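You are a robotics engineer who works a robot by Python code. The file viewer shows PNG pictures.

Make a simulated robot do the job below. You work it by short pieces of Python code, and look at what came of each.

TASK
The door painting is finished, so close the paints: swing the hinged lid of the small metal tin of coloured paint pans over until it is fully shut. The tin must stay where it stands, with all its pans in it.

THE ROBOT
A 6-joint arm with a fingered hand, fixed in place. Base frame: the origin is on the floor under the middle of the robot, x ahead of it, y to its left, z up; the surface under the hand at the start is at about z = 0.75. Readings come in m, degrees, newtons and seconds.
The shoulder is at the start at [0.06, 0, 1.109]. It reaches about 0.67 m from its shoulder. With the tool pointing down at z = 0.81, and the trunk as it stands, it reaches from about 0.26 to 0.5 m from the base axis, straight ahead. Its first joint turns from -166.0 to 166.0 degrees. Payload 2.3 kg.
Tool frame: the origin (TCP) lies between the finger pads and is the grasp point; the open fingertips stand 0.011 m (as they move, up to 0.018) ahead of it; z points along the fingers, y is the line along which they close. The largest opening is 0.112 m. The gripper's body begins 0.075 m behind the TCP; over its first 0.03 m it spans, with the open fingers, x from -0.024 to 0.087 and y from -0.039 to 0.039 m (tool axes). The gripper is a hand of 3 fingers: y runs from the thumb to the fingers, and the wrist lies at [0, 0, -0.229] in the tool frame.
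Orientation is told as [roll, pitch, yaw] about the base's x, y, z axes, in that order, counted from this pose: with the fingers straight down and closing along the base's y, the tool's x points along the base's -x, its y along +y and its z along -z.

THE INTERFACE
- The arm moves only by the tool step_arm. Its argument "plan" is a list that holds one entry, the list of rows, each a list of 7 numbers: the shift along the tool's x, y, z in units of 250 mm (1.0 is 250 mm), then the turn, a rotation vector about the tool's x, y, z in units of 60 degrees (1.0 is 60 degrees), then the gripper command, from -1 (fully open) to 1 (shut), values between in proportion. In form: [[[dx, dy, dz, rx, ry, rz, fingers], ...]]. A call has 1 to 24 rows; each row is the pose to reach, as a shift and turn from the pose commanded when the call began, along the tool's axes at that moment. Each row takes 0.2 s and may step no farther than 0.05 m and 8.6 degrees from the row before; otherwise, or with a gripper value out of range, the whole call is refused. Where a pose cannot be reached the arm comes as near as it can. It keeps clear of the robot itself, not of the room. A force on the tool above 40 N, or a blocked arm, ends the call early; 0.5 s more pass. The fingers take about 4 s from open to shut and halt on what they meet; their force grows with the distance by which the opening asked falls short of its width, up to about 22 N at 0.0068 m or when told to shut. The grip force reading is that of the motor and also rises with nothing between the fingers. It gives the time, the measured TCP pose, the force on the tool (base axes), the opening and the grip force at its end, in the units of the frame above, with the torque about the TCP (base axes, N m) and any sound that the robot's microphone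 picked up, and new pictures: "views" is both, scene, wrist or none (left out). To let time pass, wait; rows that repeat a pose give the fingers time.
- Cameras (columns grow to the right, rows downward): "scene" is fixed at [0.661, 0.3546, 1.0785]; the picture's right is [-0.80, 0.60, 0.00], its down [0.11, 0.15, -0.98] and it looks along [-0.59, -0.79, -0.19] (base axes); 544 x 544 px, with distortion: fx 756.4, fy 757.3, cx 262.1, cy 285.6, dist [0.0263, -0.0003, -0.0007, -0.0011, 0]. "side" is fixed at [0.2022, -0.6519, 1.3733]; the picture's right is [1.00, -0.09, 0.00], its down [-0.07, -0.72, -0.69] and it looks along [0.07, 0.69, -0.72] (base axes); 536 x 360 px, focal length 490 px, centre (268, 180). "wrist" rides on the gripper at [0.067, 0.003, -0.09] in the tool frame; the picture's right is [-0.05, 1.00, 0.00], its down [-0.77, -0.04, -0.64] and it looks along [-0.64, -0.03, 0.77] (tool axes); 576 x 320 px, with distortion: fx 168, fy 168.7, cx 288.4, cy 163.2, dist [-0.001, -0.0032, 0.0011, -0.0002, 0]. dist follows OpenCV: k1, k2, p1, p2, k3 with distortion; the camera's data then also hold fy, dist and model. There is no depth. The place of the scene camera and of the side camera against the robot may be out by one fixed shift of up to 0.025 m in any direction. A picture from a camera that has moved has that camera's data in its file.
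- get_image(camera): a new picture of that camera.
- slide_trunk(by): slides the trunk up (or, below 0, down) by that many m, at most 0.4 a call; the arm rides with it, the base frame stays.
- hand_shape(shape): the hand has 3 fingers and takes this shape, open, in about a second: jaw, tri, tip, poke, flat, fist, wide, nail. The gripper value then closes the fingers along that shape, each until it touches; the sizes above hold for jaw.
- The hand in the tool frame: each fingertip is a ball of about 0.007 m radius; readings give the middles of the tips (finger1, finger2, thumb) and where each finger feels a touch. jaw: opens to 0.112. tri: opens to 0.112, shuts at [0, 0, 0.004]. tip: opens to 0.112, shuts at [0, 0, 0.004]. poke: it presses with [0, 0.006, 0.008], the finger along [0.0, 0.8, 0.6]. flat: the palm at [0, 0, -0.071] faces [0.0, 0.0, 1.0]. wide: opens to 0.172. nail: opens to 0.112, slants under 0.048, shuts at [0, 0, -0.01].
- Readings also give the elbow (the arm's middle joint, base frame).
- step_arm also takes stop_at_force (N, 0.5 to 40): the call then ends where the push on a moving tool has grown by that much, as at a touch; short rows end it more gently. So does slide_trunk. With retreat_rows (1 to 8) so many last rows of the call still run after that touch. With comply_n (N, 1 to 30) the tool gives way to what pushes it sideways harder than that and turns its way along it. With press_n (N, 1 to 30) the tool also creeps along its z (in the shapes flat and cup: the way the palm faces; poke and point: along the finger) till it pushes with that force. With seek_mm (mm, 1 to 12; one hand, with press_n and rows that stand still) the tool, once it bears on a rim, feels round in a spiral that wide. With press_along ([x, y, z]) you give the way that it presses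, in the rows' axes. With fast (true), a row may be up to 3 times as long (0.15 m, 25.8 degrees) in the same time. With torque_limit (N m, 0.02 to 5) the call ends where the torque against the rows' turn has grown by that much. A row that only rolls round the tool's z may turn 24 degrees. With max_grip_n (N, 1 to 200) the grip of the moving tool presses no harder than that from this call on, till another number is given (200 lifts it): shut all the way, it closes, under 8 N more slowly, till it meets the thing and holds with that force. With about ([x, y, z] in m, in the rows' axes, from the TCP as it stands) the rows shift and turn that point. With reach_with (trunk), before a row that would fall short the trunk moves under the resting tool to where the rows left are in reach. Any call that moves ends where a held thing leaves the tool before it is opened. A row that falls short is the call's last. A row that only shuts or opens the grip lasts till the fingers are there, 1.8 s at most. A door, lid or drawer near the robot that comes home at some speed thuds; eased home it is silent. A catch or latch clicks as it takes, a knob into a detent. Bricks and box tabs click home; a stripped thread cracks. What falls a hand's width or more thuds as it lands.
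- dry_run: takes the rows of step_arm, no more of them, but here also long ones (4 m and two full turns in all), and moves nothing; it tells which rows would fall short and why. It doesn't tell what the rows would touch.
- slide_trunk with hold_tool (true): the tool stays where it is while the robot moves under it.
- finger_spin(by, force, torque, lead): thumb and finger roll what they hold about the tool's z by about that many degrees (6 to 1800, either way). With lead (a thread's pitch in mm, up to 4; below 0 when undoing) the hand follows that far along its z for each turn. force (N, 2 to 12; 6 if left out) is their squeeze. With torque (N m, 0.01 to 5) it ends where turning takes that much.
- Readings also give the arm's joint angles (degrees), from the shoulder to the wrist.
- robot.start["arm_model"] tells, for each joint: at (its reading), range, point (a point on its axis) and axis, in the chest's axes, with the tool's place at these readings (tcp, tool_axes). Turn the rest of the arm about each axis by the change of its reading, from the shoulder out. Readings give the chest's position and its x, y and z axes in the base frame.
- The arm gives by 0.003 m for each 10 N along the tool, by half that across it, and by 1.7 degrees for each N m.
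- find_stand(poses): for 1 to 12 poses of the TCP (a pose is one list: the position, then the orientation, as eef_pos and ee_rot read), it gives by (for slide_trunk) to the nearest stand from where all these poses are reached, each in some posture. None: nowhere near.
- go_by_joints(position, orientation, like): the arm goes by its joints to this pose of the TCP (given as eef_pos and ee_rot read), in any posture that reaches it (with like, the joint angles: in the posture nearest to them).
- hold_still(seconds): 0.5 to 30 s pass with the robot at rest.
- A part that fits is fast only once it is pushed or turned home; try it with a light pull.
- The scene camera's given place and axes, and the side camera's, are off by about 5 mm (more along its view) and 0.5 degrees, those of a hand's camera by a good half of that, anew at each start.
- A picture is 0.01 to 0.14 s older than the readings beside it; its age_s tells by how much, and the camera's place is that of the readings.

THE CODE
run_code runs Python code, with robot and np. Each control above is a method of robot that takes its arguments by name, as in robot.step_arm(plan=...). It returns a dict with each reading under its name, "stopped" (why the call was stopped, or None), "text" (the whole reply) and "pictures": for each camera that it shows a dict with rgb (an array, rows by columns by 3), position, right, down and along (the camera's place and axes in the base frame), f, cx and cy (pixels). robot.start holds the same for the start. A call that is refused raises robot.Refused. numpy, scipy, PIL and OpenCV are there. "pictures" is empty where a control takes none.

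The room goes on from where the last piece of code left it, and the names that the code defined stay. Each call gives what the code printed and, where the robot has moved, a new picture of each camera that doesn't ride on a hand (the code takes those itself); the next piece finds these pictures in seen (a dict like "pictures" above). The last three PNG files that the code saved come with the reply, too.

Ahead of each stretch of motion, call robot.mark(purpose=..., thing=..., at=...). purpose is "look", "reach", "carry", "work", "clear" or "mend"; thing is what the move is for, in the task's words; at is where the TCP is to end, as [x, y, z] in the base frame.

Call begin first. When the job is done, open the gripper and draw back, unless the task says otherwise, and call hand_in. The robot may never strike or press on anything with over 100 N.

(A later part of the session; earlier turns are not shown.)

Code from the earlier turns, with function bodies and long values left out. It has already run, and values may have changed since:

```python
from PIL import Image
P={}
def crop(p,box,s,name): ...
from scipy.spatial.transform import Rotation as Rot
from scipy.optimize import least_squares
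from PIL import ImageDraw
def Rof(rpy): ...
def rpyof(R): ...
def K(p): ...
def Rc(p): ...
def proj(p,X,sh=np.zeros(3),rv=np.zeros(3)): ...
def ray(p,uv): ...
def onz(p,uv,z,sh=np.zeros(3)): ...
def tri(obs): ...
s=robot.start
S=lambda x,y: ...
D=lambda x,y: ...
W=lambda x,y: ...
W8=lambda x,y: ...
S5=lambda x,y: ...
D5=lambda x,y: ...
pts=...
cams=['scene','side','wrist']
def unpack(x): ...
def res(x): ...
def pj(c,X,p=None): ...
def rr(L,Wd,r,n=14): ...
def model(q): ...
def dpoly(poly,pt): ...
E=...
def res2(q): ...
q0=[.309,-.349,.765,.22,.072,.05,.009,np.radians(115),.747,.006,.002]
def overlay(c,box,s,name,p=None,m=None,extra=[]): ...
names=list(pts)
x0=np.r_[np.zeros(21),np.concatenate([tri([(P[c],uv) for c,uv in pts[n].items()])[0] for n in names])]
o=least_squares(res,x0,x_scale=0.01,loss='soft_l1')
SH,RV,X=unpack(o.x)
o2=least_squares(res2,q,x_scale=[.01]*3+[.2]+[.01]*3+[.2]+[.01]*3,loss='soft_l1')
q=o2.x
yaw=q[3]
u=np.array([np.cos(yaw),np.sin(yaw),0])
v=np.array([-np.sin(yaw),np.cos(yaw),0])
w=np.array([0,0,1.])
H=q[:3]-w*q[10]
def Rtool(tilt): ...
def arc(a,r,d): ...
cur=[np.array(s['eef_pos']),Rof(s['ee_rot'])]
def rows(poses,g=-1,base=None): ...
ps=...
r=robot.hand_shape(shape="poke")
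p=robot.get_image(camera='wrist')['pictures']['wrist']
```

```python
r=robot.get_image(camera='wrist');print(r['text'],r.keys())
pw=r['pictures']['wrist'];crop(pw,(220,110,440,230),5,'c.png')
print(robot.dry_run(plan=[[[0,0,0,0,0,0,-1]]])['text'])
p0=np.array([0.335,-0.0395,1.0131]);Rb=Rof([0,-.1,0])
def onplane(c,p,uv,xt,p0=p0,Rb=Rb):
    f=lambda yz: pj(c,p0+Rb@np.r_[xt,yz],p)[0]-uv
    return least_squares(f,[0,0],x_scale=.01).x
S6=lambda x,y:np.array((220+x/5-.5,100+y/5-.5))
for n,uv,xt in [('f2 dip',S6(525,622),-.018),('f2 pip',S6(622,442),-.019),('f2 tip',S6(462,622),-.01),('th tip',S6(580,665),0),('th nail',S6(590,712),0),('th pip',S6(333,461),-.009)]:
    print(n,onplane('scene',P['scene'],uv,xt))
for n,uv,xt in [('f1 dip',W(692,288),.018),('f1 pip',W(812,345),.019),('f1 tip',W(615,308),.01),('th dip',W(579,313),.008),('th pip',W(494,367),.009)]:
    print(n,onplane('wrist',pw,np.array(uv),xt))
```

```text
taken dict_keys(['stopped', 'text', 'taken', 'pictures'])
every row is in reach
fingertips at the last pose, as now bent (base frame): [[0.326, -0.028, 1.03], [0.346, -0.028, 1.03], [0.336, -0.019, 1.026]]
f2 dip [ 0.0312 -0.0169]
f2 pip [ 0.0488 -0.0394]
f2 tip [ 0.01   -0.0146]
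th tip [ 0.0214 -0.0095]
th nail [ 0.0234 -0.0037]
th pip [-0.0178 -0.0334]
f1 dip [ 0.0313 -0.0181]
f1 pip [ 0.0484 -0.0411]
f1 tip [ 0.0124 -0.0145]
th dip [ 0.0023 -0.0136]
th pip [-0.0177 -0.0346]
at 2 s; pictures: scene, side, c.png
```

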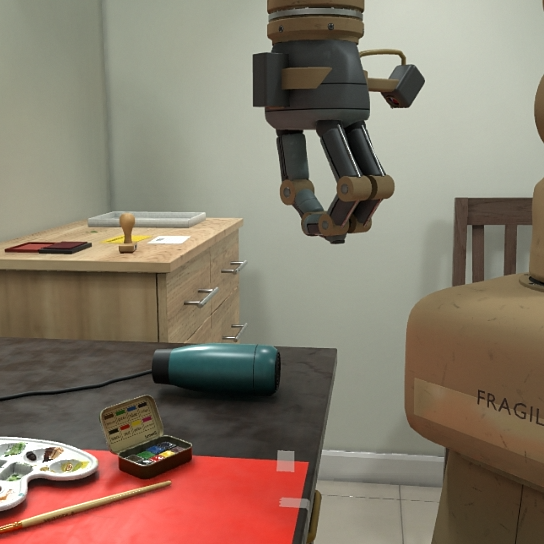

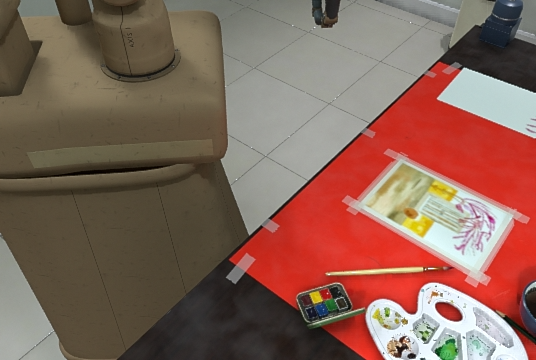

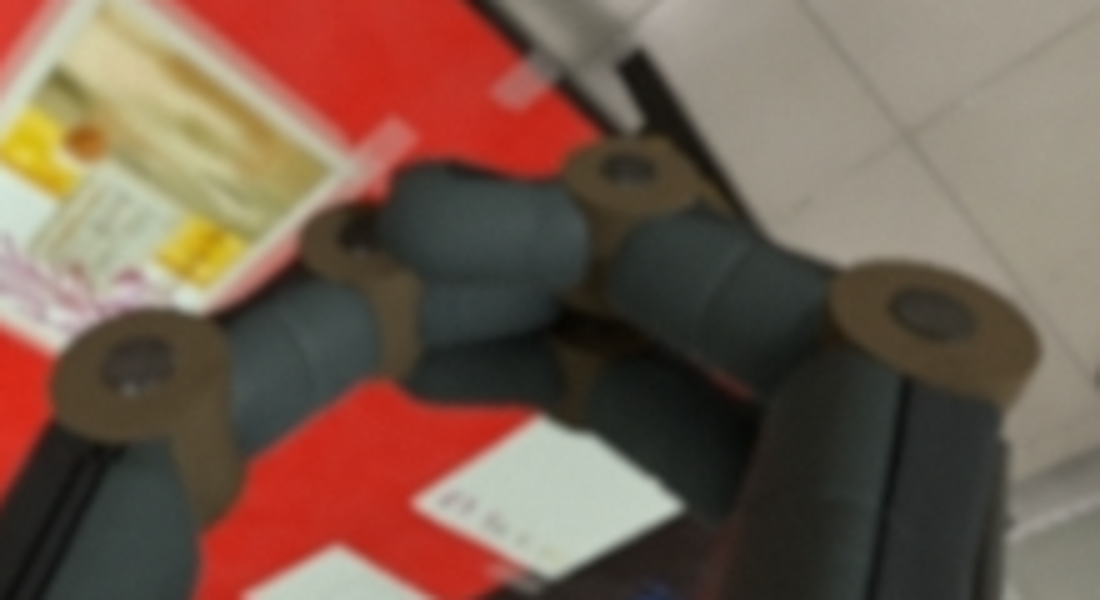

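```python
TH=np.array([-0.0006,-0.0634,0.0043])
Rw=Rtool(-5)
T1=H-v*0.045+w*0.036
goal=T1-Rw@TH
def path_to(pS,RS):
    T0=pS+RS@TH
    B=[T0,T0+(T1-T0)*np.array([.6,.6,.1]),T1+w*.16,T1]
    ts=np.linspace(0,1,400);C=sum(np.outer(b,p) for b,p in zip([(1-ts)**3,3*ts*(1-ts)**2,3*ts**2*(1-ts),ts**3],B))
    L=np.r_[0,np.cumsum(np.linalg.norm(np.diff(C,axis=0),axis=1))]
    rv=Rot.from_matrix(Rw@RS.T).as_rotvec();out=[];N=19
    for i in range(1,N+1):
        f=i/N;f=3*f*f-2*f**3
        T=np.array([np.interp(f*L[-1],L,C[:,k]) for k in range(3)])
        R=Rot.from_rotvec(rv*min(1,f/.85)).as_matrix()@RS
        out.append((T-R@TH,R))
    return out
ps=path_to(*cur)
for p,R in ps[-9:]:print(((p+R@TH-H)@np.array([u,v,w]).T))
d=robot.dry_run(plan=[rows(ps)]);print(d['text'])
if 'every row is in reach' in d['text']:
    robot.mark(purpose="mend",thing="hand shape for pushing the lid",at=[float(x) for x in cur[0]])
    r=robot.hand_shape(shape="jaw");print(r['fingertips'],r['finger_gap'])
    if r['finger_gap']>0.1:
        robot.mark(purpose="reach",thing="hinged lid of the paint tin",at=[float(x) for x in goal])
        r=robot.step_arm(plan=[rows(ps)],views='both');print(r['text']);cur=list(ps[-1]);print(goal,rpyof(Rw))
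        def look(r):
            T=np.array(r['eef_pos'])+np.array(r['fingertips'])@Rof(r['ee_rot']).T
            print('thumb in tin axes',(T[2]-H)@np.array([u,v,w]).T)
            Q={c:robot.get_image(camera=c)['pictures'][c] for c in cams}
            overlay('scene',(75,350,275,495),5,'a.png',Q['scene'],extra=T);overlay('side',(265,225,385,355),8,'b.png',Q['side'],extra=T);overlay('wrist',(130,20,430,220),4,'c.png',Q['wrist'],extra=T)
            return Q,T
        Q1,T1m=look(r)
```

```text
[0.0156 0.0082 0.1757]
[ 0.0096 -0.0121  0.1537]
[ 0.0053 -0.0268  0.1293]
[ 0.0026 -0.0362  0.1048]
[ 0.0011 -0.0413  0.0823]
[ 0.0003 -0.0438  0.0632]
[ 0.0001 -0.0448  0.0486]
[ 0.     -0.045   0.0393]
[-0.    -0.045  0.036]
would fall short: row 12, 13, 14, 15, 16, 17, 18, 19 (row 12: joint 6 at its end (1 is at the shoulder); short by 0.011 m and 1.0 degrees; another posture of the arm reaches the last pose; with reach_with the robot looks for a place from which the rows are in reach)
fingertips at the last pose, as now bent (base frame): [[0.292, -0.327, 0.826], [0.312, -0.323, 0.826], [0.3, -0.316, 0.823]]
at 2 s; pictures: scene, side
```

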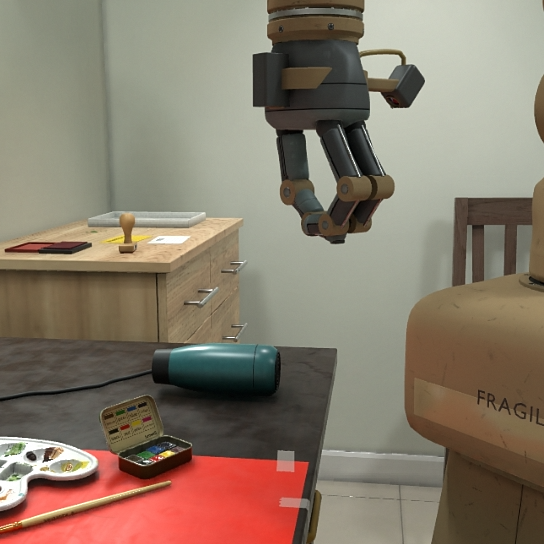

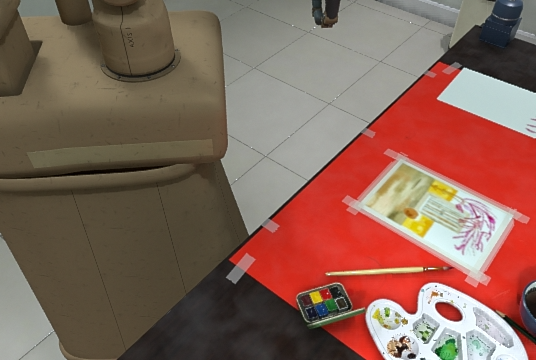

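```python
am=s['arm_model'];Cp=np.array(s['chest position']);Ca=np.array(s['chest axes']).T
idx=[0,1,3,4,5,6]
def fk(j):
    p=np.array(am['tcp']);R=np.array(am['tool_axes']).T
    for k,i in reversed(list(enumerate(idx))):
        a=np.array(am['axis'][i]);M=Rot.from_rotvec(a/np.linalg.norm(a)*np.radians(j[k]-am['at'][i])).as_matrix();o_=np.array(am['point'][i])
        p=o_+M@(p-o_);R=M@R
    return Cp+Ca@p,Ca@R
def ik(p,R,j0):
    def f(j):
        a,B=fk(j);return np.r_[(a-p),0.2*Rot.from_matrix(B@R.T).as_rotvec()]
    o_=least_squares(f,j0,method='lm');return o_.x,np.linalg.norm(o_.fun)
j00=np.array(am['at'])[idx]
def Rtool2(tilt,dyaw): return Rot.from_rotvec(-u*np.radians(tilt)).as_matrix()@Rof([0,0,np.degrees(yaw)+dyaw])
for tilt in [-5,0]:
  for dy in [0,-15,-25,-35]:
    Rw=Rtool2(tilt,dy);j=j00;J=[];e=0
    for p,R in path_to(*cur)+[(t-Rw@TH,Rw) for t in [arc(90,.042,.013),arc(45,.042,.013),arc(0,.04,.01),arc(0,.04,.12)]]:
        j,er=ik(p,R,j);J.append(j);e=max(e,er)
    J=np.array(J);print(tilt,dy,round(e,4),J.min(0).round(0),J.max(0).round(0),J[18].round(0))
```

```text
-5 0 0.0 [   9.   13.   34.  -21.   41. -181.] [  55.   83.  108.   -7.   81. -118.] [  55.   83.   34.  -21.   80. -181.]
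-5 -15 0.0016 [   9.   13.   16.  -26.   44. -170.] [  53.   92.  108.   -7.   94. -118.] [  53.   92.   16.  -25.   92. -169.]
-5 -25 0.0067 [   9.   13.   16.  -28.   47. -161.] [  52.   92.  108.   -8.   99. -118.] [  52.   92.   16.  -24.   90. -157.]
-5 -35 0.0126 [   9.   13.   16.  -30.   50. -151.] [  51.   92.  108.   -9.  102. -118.] [  51.   92.   16.  -24.   89. -146.]
0 0 0.0 [   9.   13.   53.  -19.   30. -174.] [  54.   75.  108.   -8.   69. -118.] [  54.   75.   53.  -16.   61. -173.]
0 -15 0.0 [   9.   13.   46.  -20.   33. -158.] [  52.   79.  108.   -8.   71. -118.] [  52.   79.   46.  -18.   66. -158.]
0 -25 0.0 [   9.   13.   37.  -20.   36. -149.] [  51.   83.  108.   -9.   74. -118.] [  51.   83.   37.  -20.   71. -149.]
0 -35 0.0011 [   9.   13.   16.  -25.   39. -143.] [  50.   93.  108.  -10.   86. -118.] [  50.   93.   16.  -25.   85. -143.]
at 2 s; pictures: none, as the robot has not moved
```

```python
Rw=Rof([0,0,0]);goal=T1-Rw@TH
ps=path_to(*cur)
def look(r):
    T=np.array(r['eef_pos'])+np.array(r['fingertips'])@Rof(r['ee_rot']).T
    print('thumb in tin axes',(T[2]-H)@np.array([u,v,w]).T)
    Q={c:robot.get_image(camera=c)['pictures'][c] for c in cams}
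    overlay('scene',(75,350,275,495),5,'a.png',Q['scene'],extra=T);overlay('side',(265,225,385,355),8,'b.png',Q['side'],extra=T);overlay('wrist',(130,20,430,220),4,'c.png',Q['wrist'],extra=T)
    return Q,T
d=robot.dry_run(plan=[rows(ps+[(t-Rw@TH,Rw) for t in [arc(90,.042,.013),arc(45,.042,.013),arc(0,.04,.008),arc(0,.04,.12)]])]);print(d['text'])
if 'every row is in reach' in d['text']:
    robot.mark(purpose="mend",thing="hand shape for pushing the lid",at=[float(x) for x in cur[0]])
    r=robot.hand_shape(shape="jaw");print(r['fingertips'],r['finger_gap'])
    if r['finger_gap']>0.1:
        robot.mark(purpose="reach",thing="hinged lid of the paint tin",at=[float(x) for x in goal])
        r=robot.step_arm(plan=[rows(ps)]);print(r['text']);cur=list(ps[-1]);print(goal)
        Q1,T1m=look(r)
```

```text
every row is in reach
fingertips at the last pose, as now bent (base frame): [[0.289, -0.238, 0.904], [0.309, -0.238, 0.904], [0.299, -0.229, 0.9]]
[[0.0099, 0.0624, 0.0049], [-0.01, 0.0631, 0.0054], [-0.0002, -0.062, 0.0053]] 0.1117
time_s: 6.8
eef_pos: [0.3194, -0.333, 0.8043]
ee_rot: [0.0, -0.1, 0.0]
ft_force: [0.2, 0.3, 1.3]
wrist_torque: [0.03, 0.02, 0.0]
finger_gap: 0.111
grip_force: 0.1
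shape: jaw
fingertips: [[0.0102, 0.0622, 0.0038], [-0.0093, 0.0619, 0.0035], [0.0002, -0.0642, 0.0045]]
joint angles: [52.1, 78.2, 0.0, 45.7, -17.9, 65.7, -160.0]
elbow: [0.2014, -0.1825, 1.1264]
joints allow a turn about the tool's z of: [330.0, -10.0]
trunk travel left (down, up): [-0.464, 0.126]
chest position: [-0.0012, -0.0, 1.1086]
chest axes: [[1.0, 0.0, 0.0005], [0.0, 1.0, 0.0], [-0.0005, 0.0, 1.0]]
[ 0.3173 -0.3317  0.8025]
thumb in tin axes [ 0.0008 -0.0474  0.0376]
at 7 s; pictures: scene, side, a.png, b.png, c.png
```

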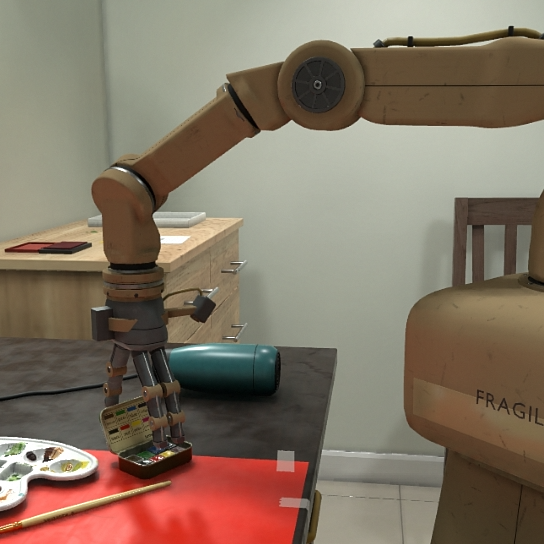

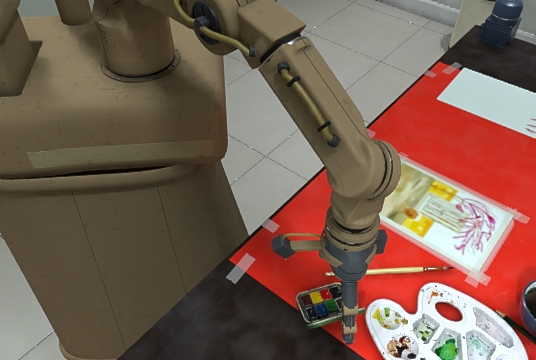

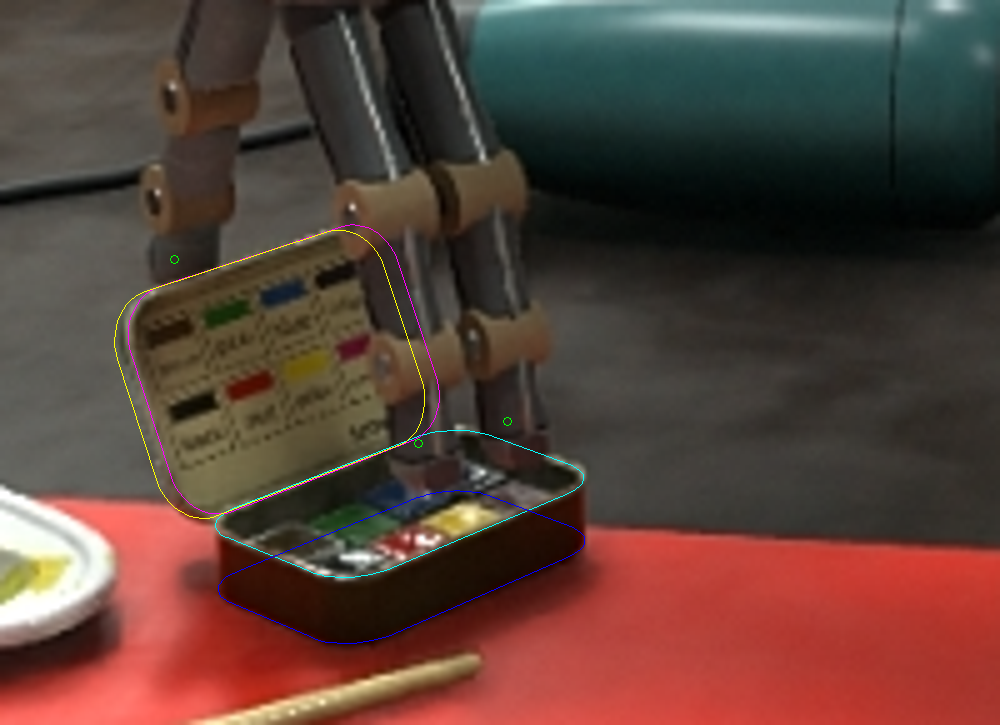

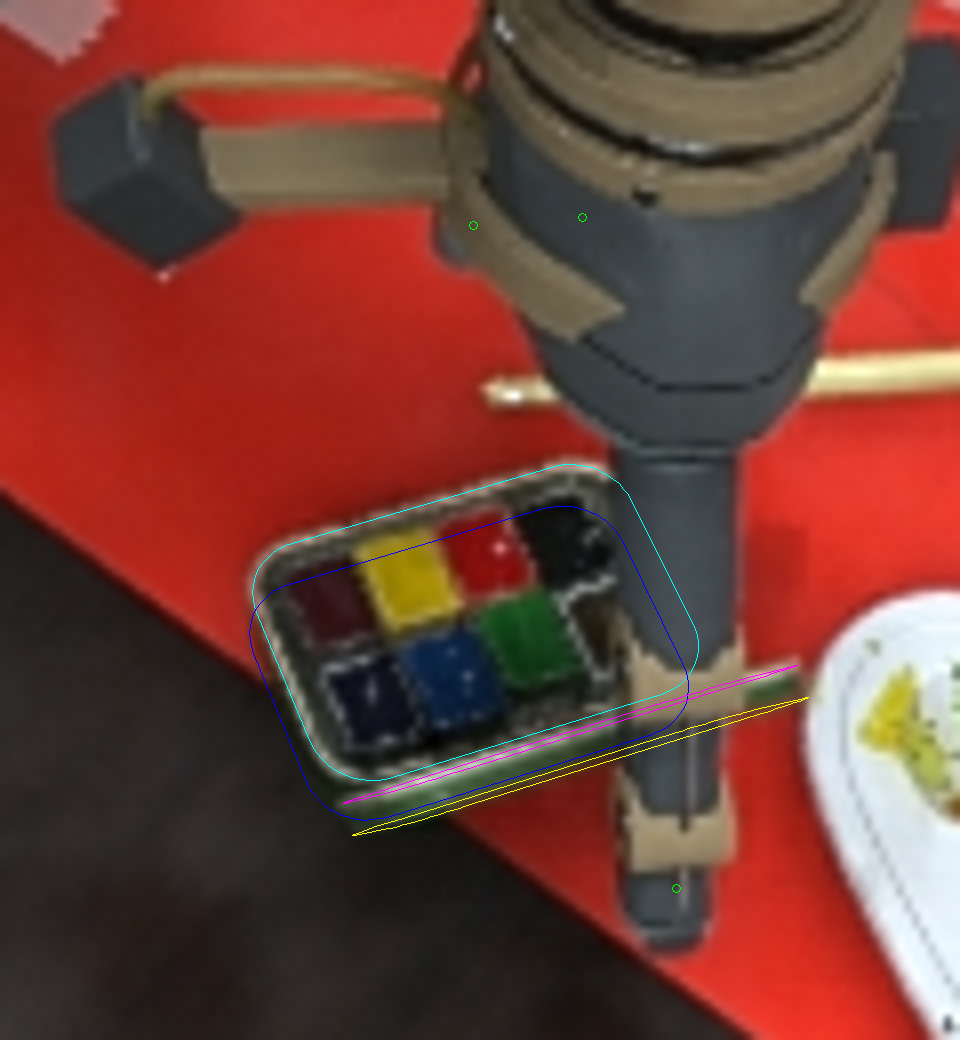

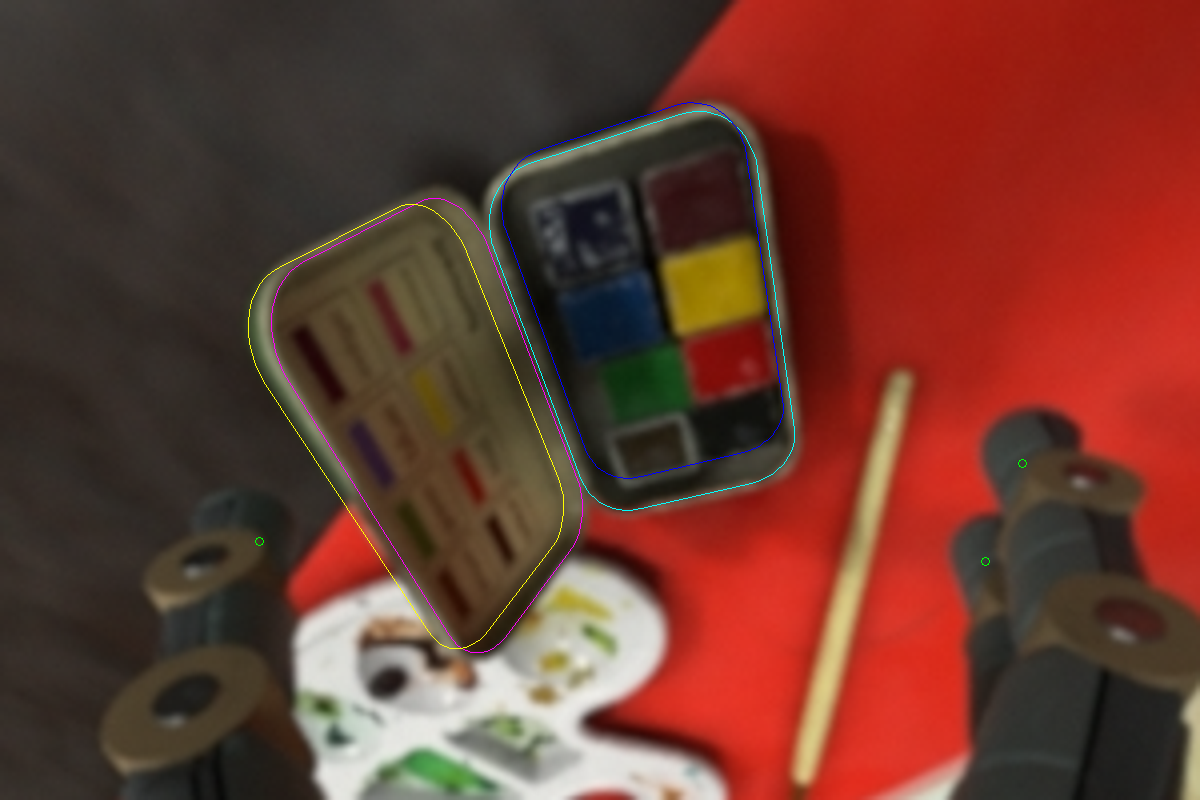

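```python
def tipat(a):
    if a>=90: return arc(a,.049,.005)-v*.007-w*.005
    return arc(a,max(.037,.044-.007*np.radians(90-a)),.012)
Ts=[T1+(tipat(116)-T1)*f for f in (.35,.7,1)]+[tipat(a) for a in (111,105,99,92,85,78)]
ps=[(t-Rw@TH,Rw) for t in Ts]
robot.mark(purpose="work",thing="hinged lid of the paint tin",at=[float(x) for x in tipat(0)-Rw@TH])
r=robot.step_arm(plan=[rows(ps)]);print(r['text']);cur=list(ps[-1]);print(cur[0])
Q2,T2m=look(r)
```

```text
time_s: 8.9
eef_pos: [0.3098, -0.2924, 0.8123]
ee_rot: [0.0, -0.1, 0.1]
ft_force: [0.0, -1.1, -0.1]
wrist_torque: [0.03, -0.05, -0.01]
finger_gap: 0.111
grip_force: 0.1
shape: jaw
fingertips: [[0.0102, 0.0622, 0.0038], [-0.0093, 0.0619, 0.0035], [0.0002, -0.0642, 0.0045]]
joint angles: [49.4, 65.0, 0.0, 73.4, -12.7, 48.3, -152.1]
elbow: [0.2058, -0.1686, 1.1806]
joints allow a turn about the tool's z of: [320.0, -20.0]
trunk travel left (down, up): [-0.464, 0.126]
chest position: [-0.0012, 0.0002, 1.1086]
chest axes: [[1.0, 0.0, 0.0005], [0.0, 1.0, -0.0001], [-0.0005, 0.0001, 1.0]]
[ 0.308  -0.2906  0.8106]
thumb in tin axes [ 0.0006 -0.0057  0.0456]
at 9 s; pictures: scene, side, a.png, b.png, c.png
```

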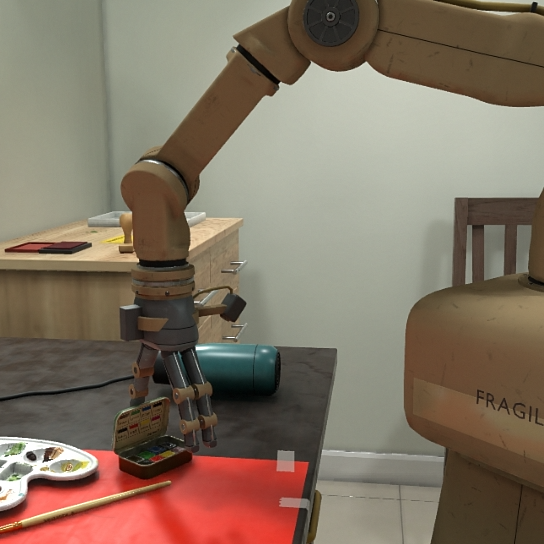

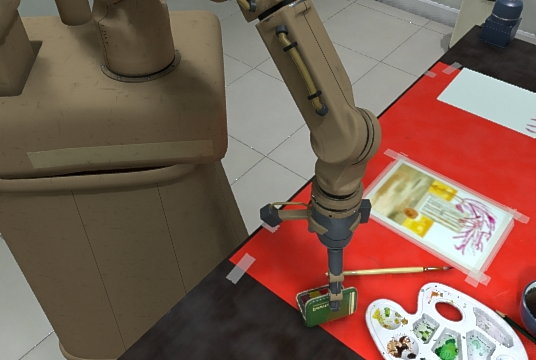

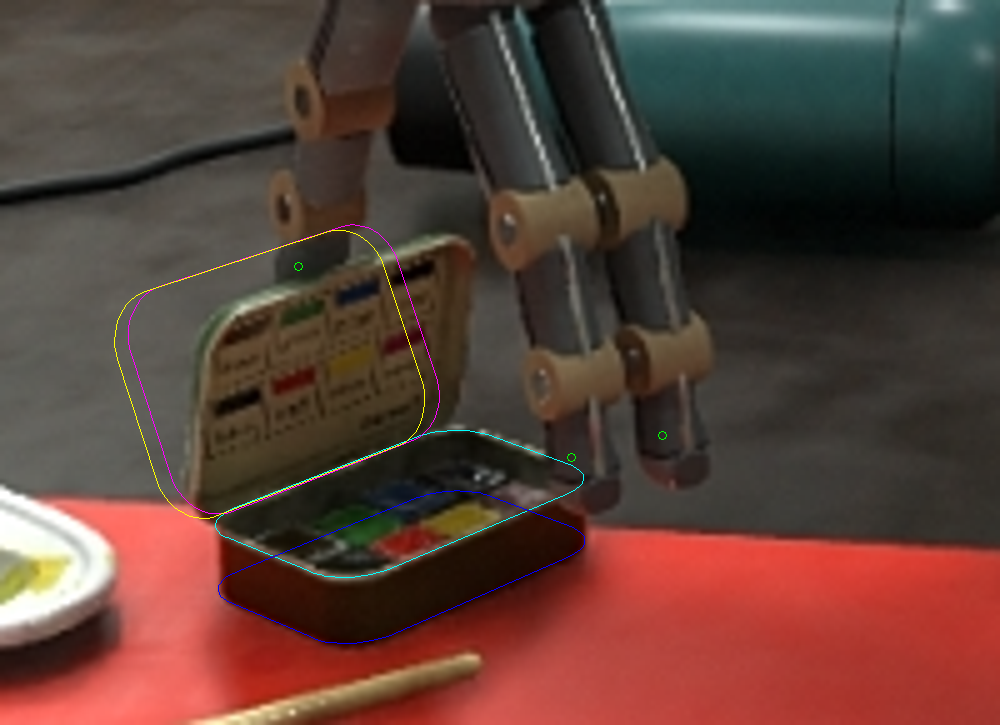

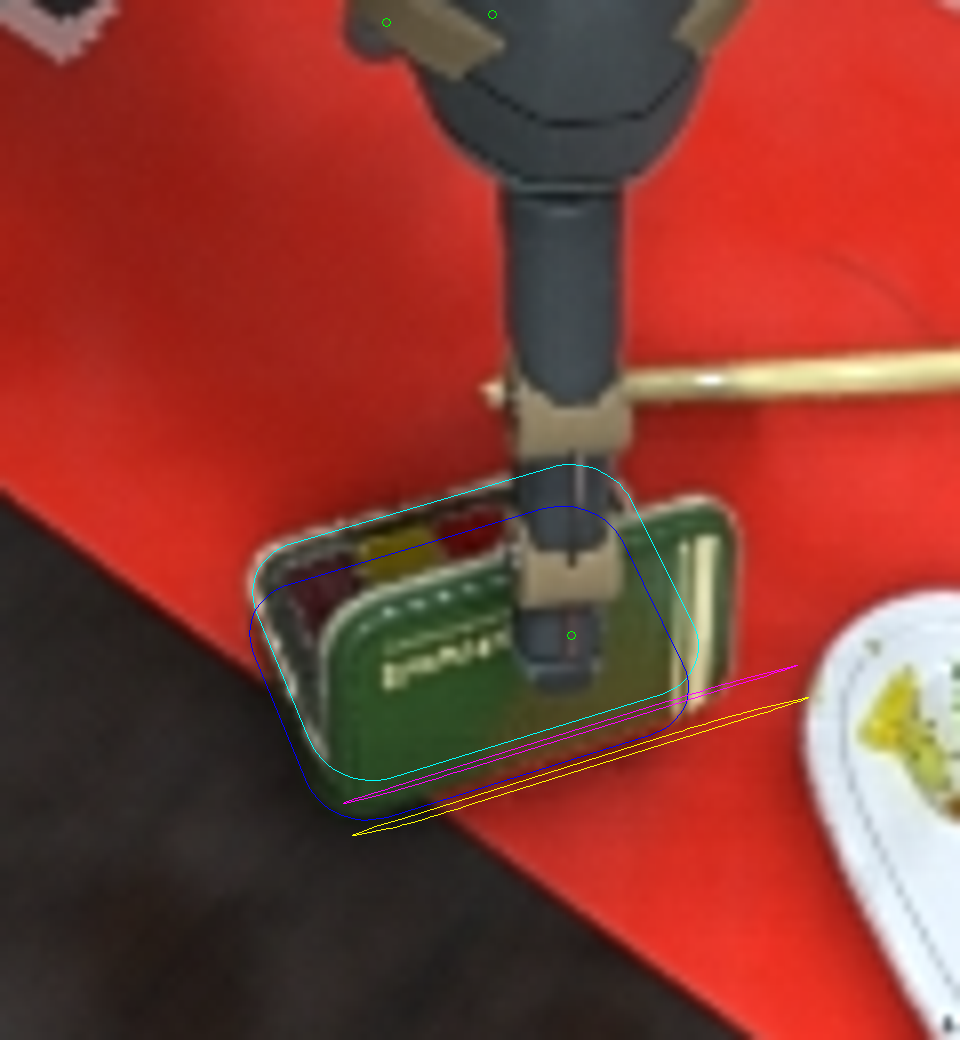

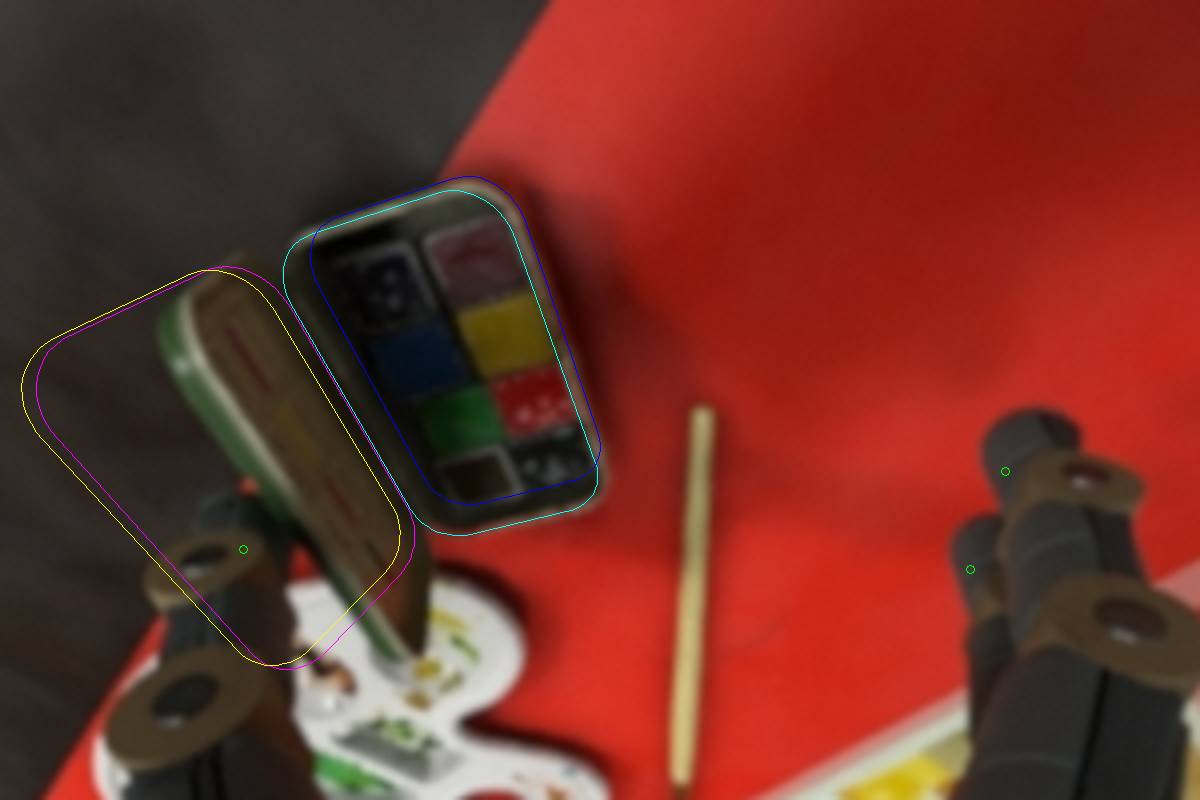

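```python
Ts=[tipat(a) for a in (72,64,55,46,37,29,22,16,12)]
ps=[(t-Rw@TH,Rw) for t in Ts]
r=robot.step_arm(plan=[rows(ps)]);print(r['text']);cur=list(ps[-1]);print(cur[0],(Ts[-1]-H)@np.array([u,v,w]).T)
if r['stopped'] is None and r['ft_force'][2]<4:
    zs=[.0172,.0152,.0135,.012,.0105,.009,.0075,.006,.0045]
    vs=[.0348,.0358,.0365,.037,.037,.037,.037,.037,.037]
    ps=[(H+v*a+w*b-Rw@TH,Rw) for a,b in zip(vs,zs)]
    r=robot.step_arm(plan=[rows(ps)],stop_at_force=7);print(r['text'])
Q3,T3m=look(r)
crop(Q3['scene'],(100,410,215,495),9,'a.png');crop(Q3['side'],(280,265,380,345),10,'b.png');crop(Q3['wrist'],(80,20,330,220),4,'c.png')
```

```text
time_s: 11.0
eef_pos: [0.3005, -0.2565, 0.7868]
ee_rot: [0.0, 0.0, 0.0]
ft_force: [-1.0, 0.0, 0.2]
wrist_torque: [0.03, 0.0, -0.02]
finger_gap: 0.111
grip_force: 0.1
shape: jaw
fingertips: [[0.0102, 0.0622, 0.0038], [-0.0093, 0.0619, 0.0035], [0.0002, -0.0642, 0.0045]]
joint angles: [46.9, 63.9, 0.0, 85.8, -9.0, 35.1, -145.8]
elbow: [0.2084, -0.1632, 1.1786]
joints allow a turn about the tool's z of: [320.0, -20.0]
trunk travel left (down, up): [-0.464, 0.126]
chest position: [-0.0012, 0.0002, 1.1086]
chest axes: [[1.0, 0.0, 0.0005], [0.0, 1.0, -0.0002], [-0.0005, 0.0002, 1.0]]
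[ 0.2998 -0.255   0.7859] [0.     0.0337 0.0194]
time_s: 13.3
eef_pos: [0.2993, -0.2525, 0.777]
ee_rot: [-0.7, -0.2, 0.1]
ft_force: [-0.3, 0.1, 4.2]
wrist_torque: [-0.26, 0.0, -0.06]
finger_gap: 0.111
grip_force: 0.0
shape: jaw
fingertips: [[0.0102, 0.0622, 0.0038], [-0.0093, 0.0619, 0.0035], [-0.0001, -0.0642, 0.0035]]
touch: [-, -, [0.0004, -0.0636, 0.009]]
joint angles: [46.2, 65.1, 0.0, 86.6, -9.1, 32.1, -143.8]
elbow: [0.2118, -0.1595, 1.1758]
joints allow a turn about the tool's z of: [310.0, -20.0]
trunk travel left (down, up): [-0.464, 0.126]
chest position: [-0.0013, 0.0002, 1.1084]
chest axes: [[1.0, -0.0001, 0.0008], [0.0001, 1.0, -0.0006], [-0.0008, 0.0006, 1.0]]
heard: click
stopped in row 9: the force on the tool changed by as much as was asked; the commanded pose now lies on the row's line, as far along as the tool got
thumb in tin axes [-0.0005  0.0355  0.0121]
at 13 s; pictures: scene, side, a.png, b.png, c.png
```

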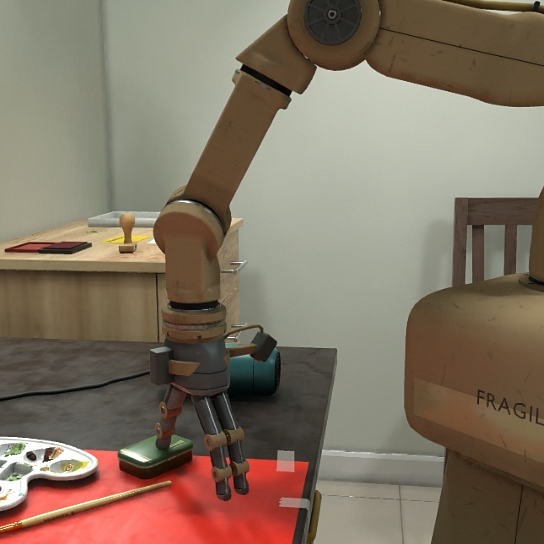

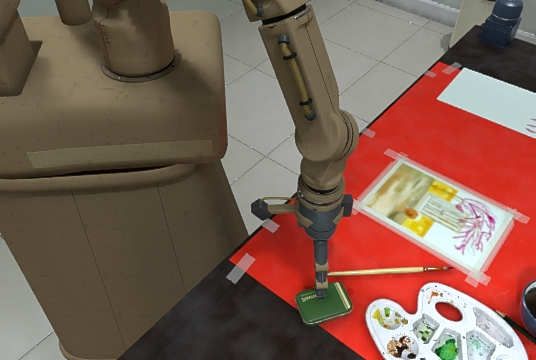

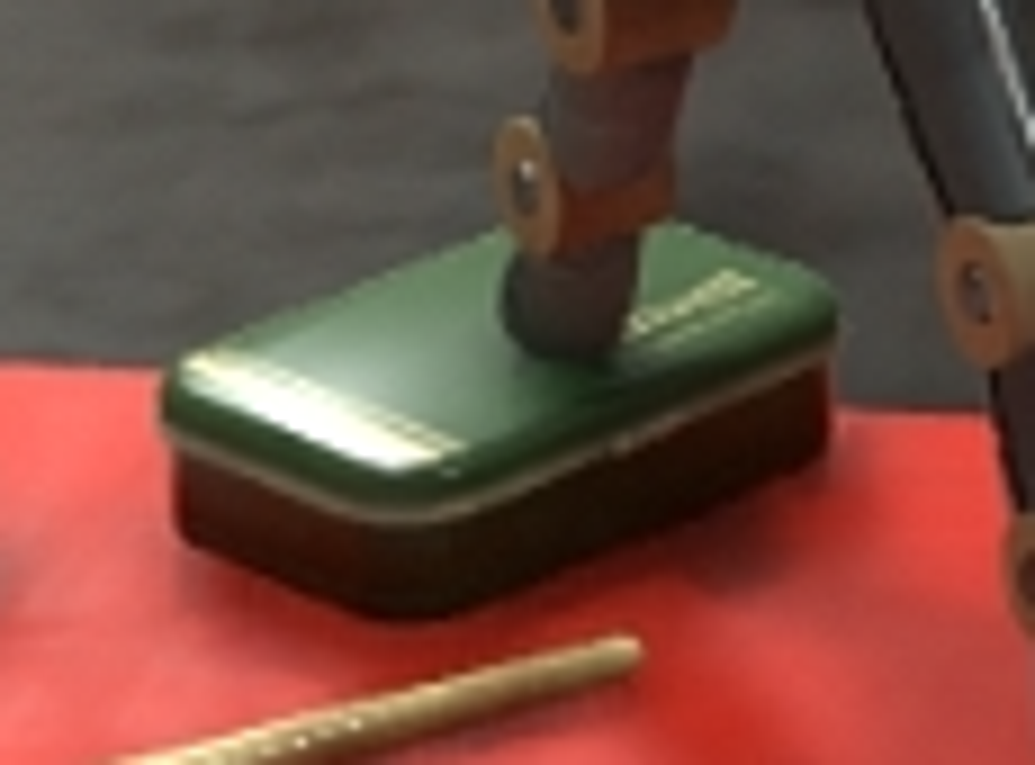

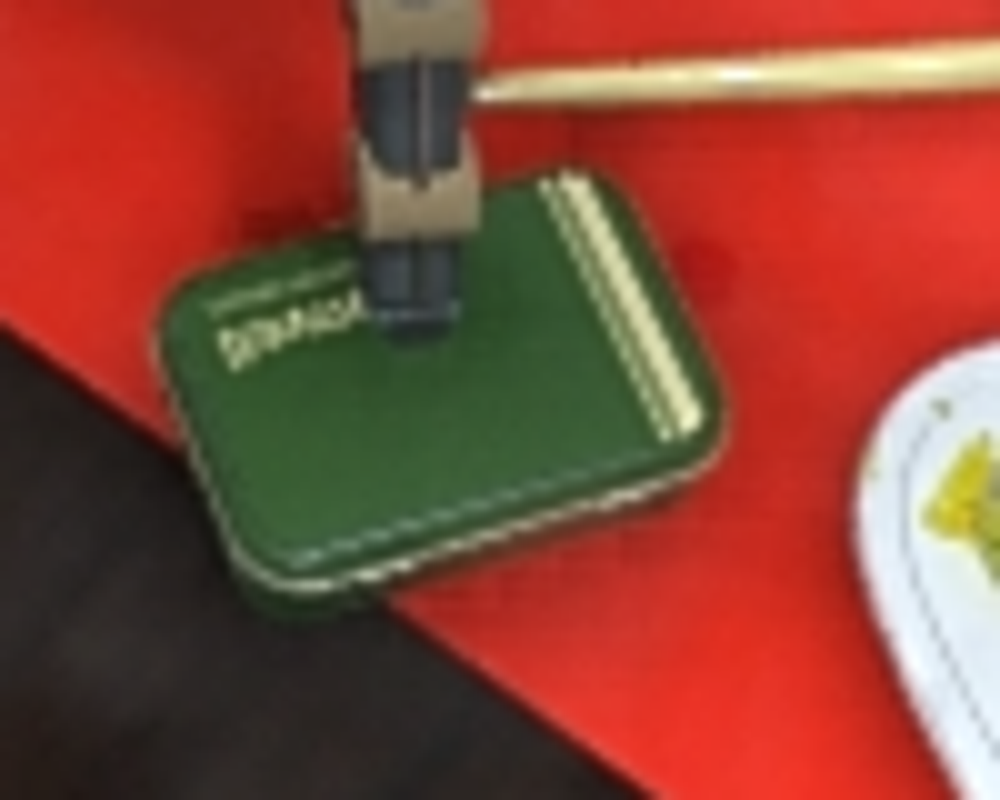

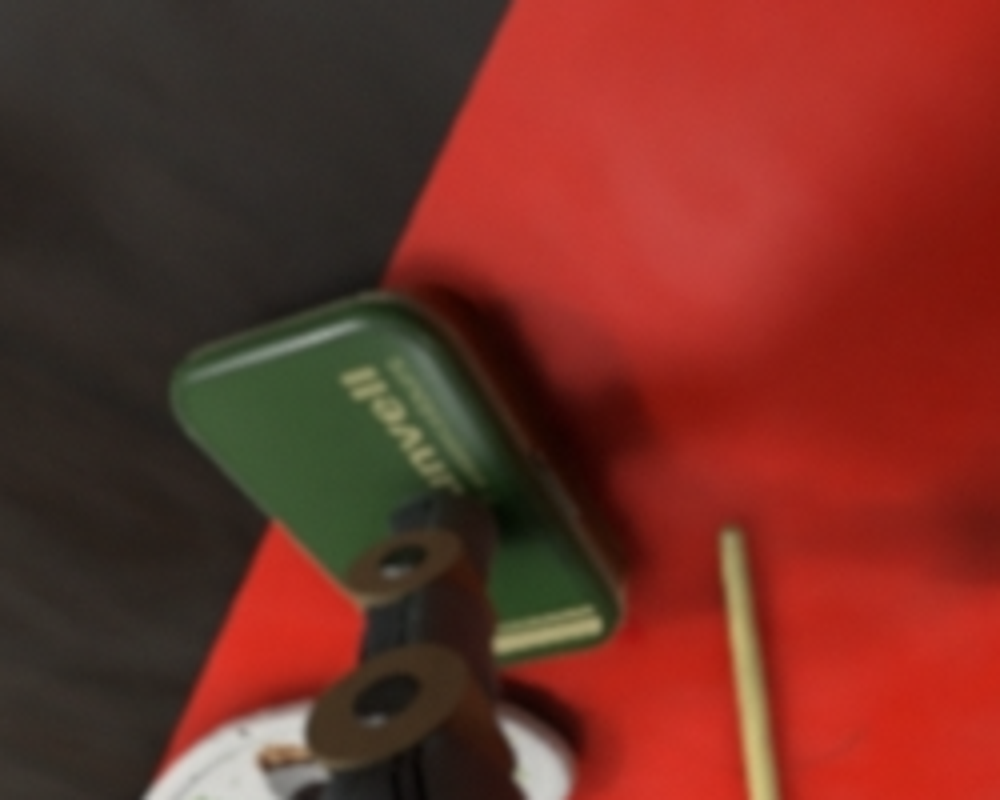

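```python
S9=lambda x,y:np.array((100+x/9-.5,410+y/9-.5))
bp=[S9(*p) for p in [(170,432),(200,452),(260,478),(330,505),(400,520),(450,510),(520,480),(700,408),(780,375),(830,348)]]
def f(x):
    qq=q.copy();qq[7]=x[0];qq[10]=x[1];poly=pj('scene',model(qq)['lid']);return [dpoly(poly,p) for p in bp]
o3=least_squares(f,[0.02,q[10]],x_scale=[.2,.01]);print(np.degrees(o3.x[0]),o3.x[1],o3.fun)
qc=q.copy();qc[7]=0;m=model(qc)
overlay('scene',(100,410,215,495),9,'a.png',Q3['scene'],m={k:m[k] for k in('bot','lid')})
```

```text
-0.8168086269695987 0.0011324817573389637 [0.3393 0.2212 0.2076 0.1444 0.312  0.1111 0.4463 0.0065 0.1054 0.2445]
at 13 s; pictures: a.png
```

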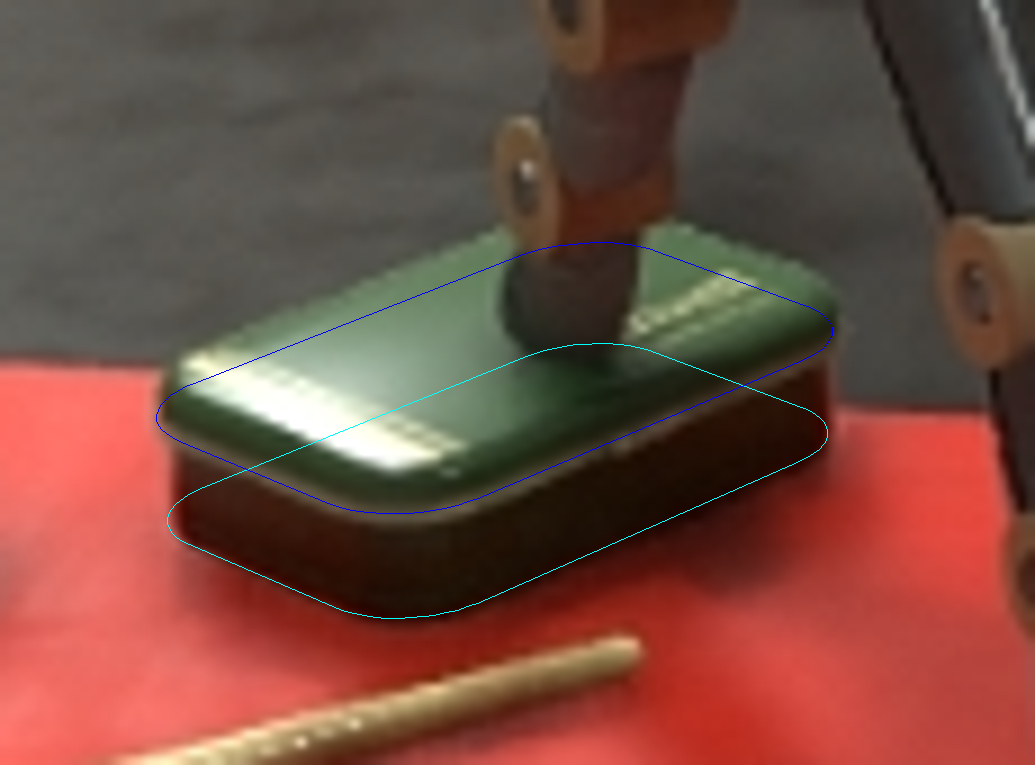

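```python
cur=[np.array(r['eef_pos']),Rw]
ps=[(cur[0]+np.array([0,dy,dz]),Rw) for dy,dz in [(0,.005),(0,.017),(.002,.038),(.008,.065),(.017,.092),(.026,.113),(.032,.126),(.034,.13)]]
robot.mark(purpose="clear",thing="closed paint tin",at=[float(x) for x in ps[-1][0]])
r=robot.step_arm(plan=[rows(ps)]);print(r['text'])
Q4={c:robot.get_image(camera=c)['pictures'][c] for c in cams}
overlay('scene',(100,410,215,495),9,'a.png',Q4['scene'],m={k:m[k] for k in('bot','lid')});crop(Q4['side'],(280,265,380,345),10,'b.png');crop(Q4['wrist'],(60,0,330,200),4,'c.png')
```

```text
time_s: 15.4
eef_pos: [0.2997, -0.2202, 0.9073]
ee_rot: [-0.1, -0.1, 0.0]
ft_force: [0.3, -0.3, 0.5]
wrist_torque: [-0.02, -0.02, -0.01]
finger_gap: 0.1109
grip_force: 0.0
shape: jaw
fingertips: [[0.0102, 0.0622, 0.0038], [-0.0093, 0.0619, 0.0035], [-0.0001, -0.0642, 0.0035]]
joint angles: [42.6, 37.3, 0.0, 101.0, -12.7, 48.4, -145.4]
elbow: [0.1803, -0.1076, 1.2716]
joints allow a turn about the tool's z of: [310.0, -20.0]
trunk travel left (down, up): [-0.464, 0.126]
chest position: [-0.001, 0.0, 1.1085]
chest axes: [[1.0, 0.0, 0.0005], [0.0, 1.0, -0.0004], [-0.0005, 0.0004, 1.0]]
at 15 s; pictures: scene, side, a.png, b.png, c.png
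```

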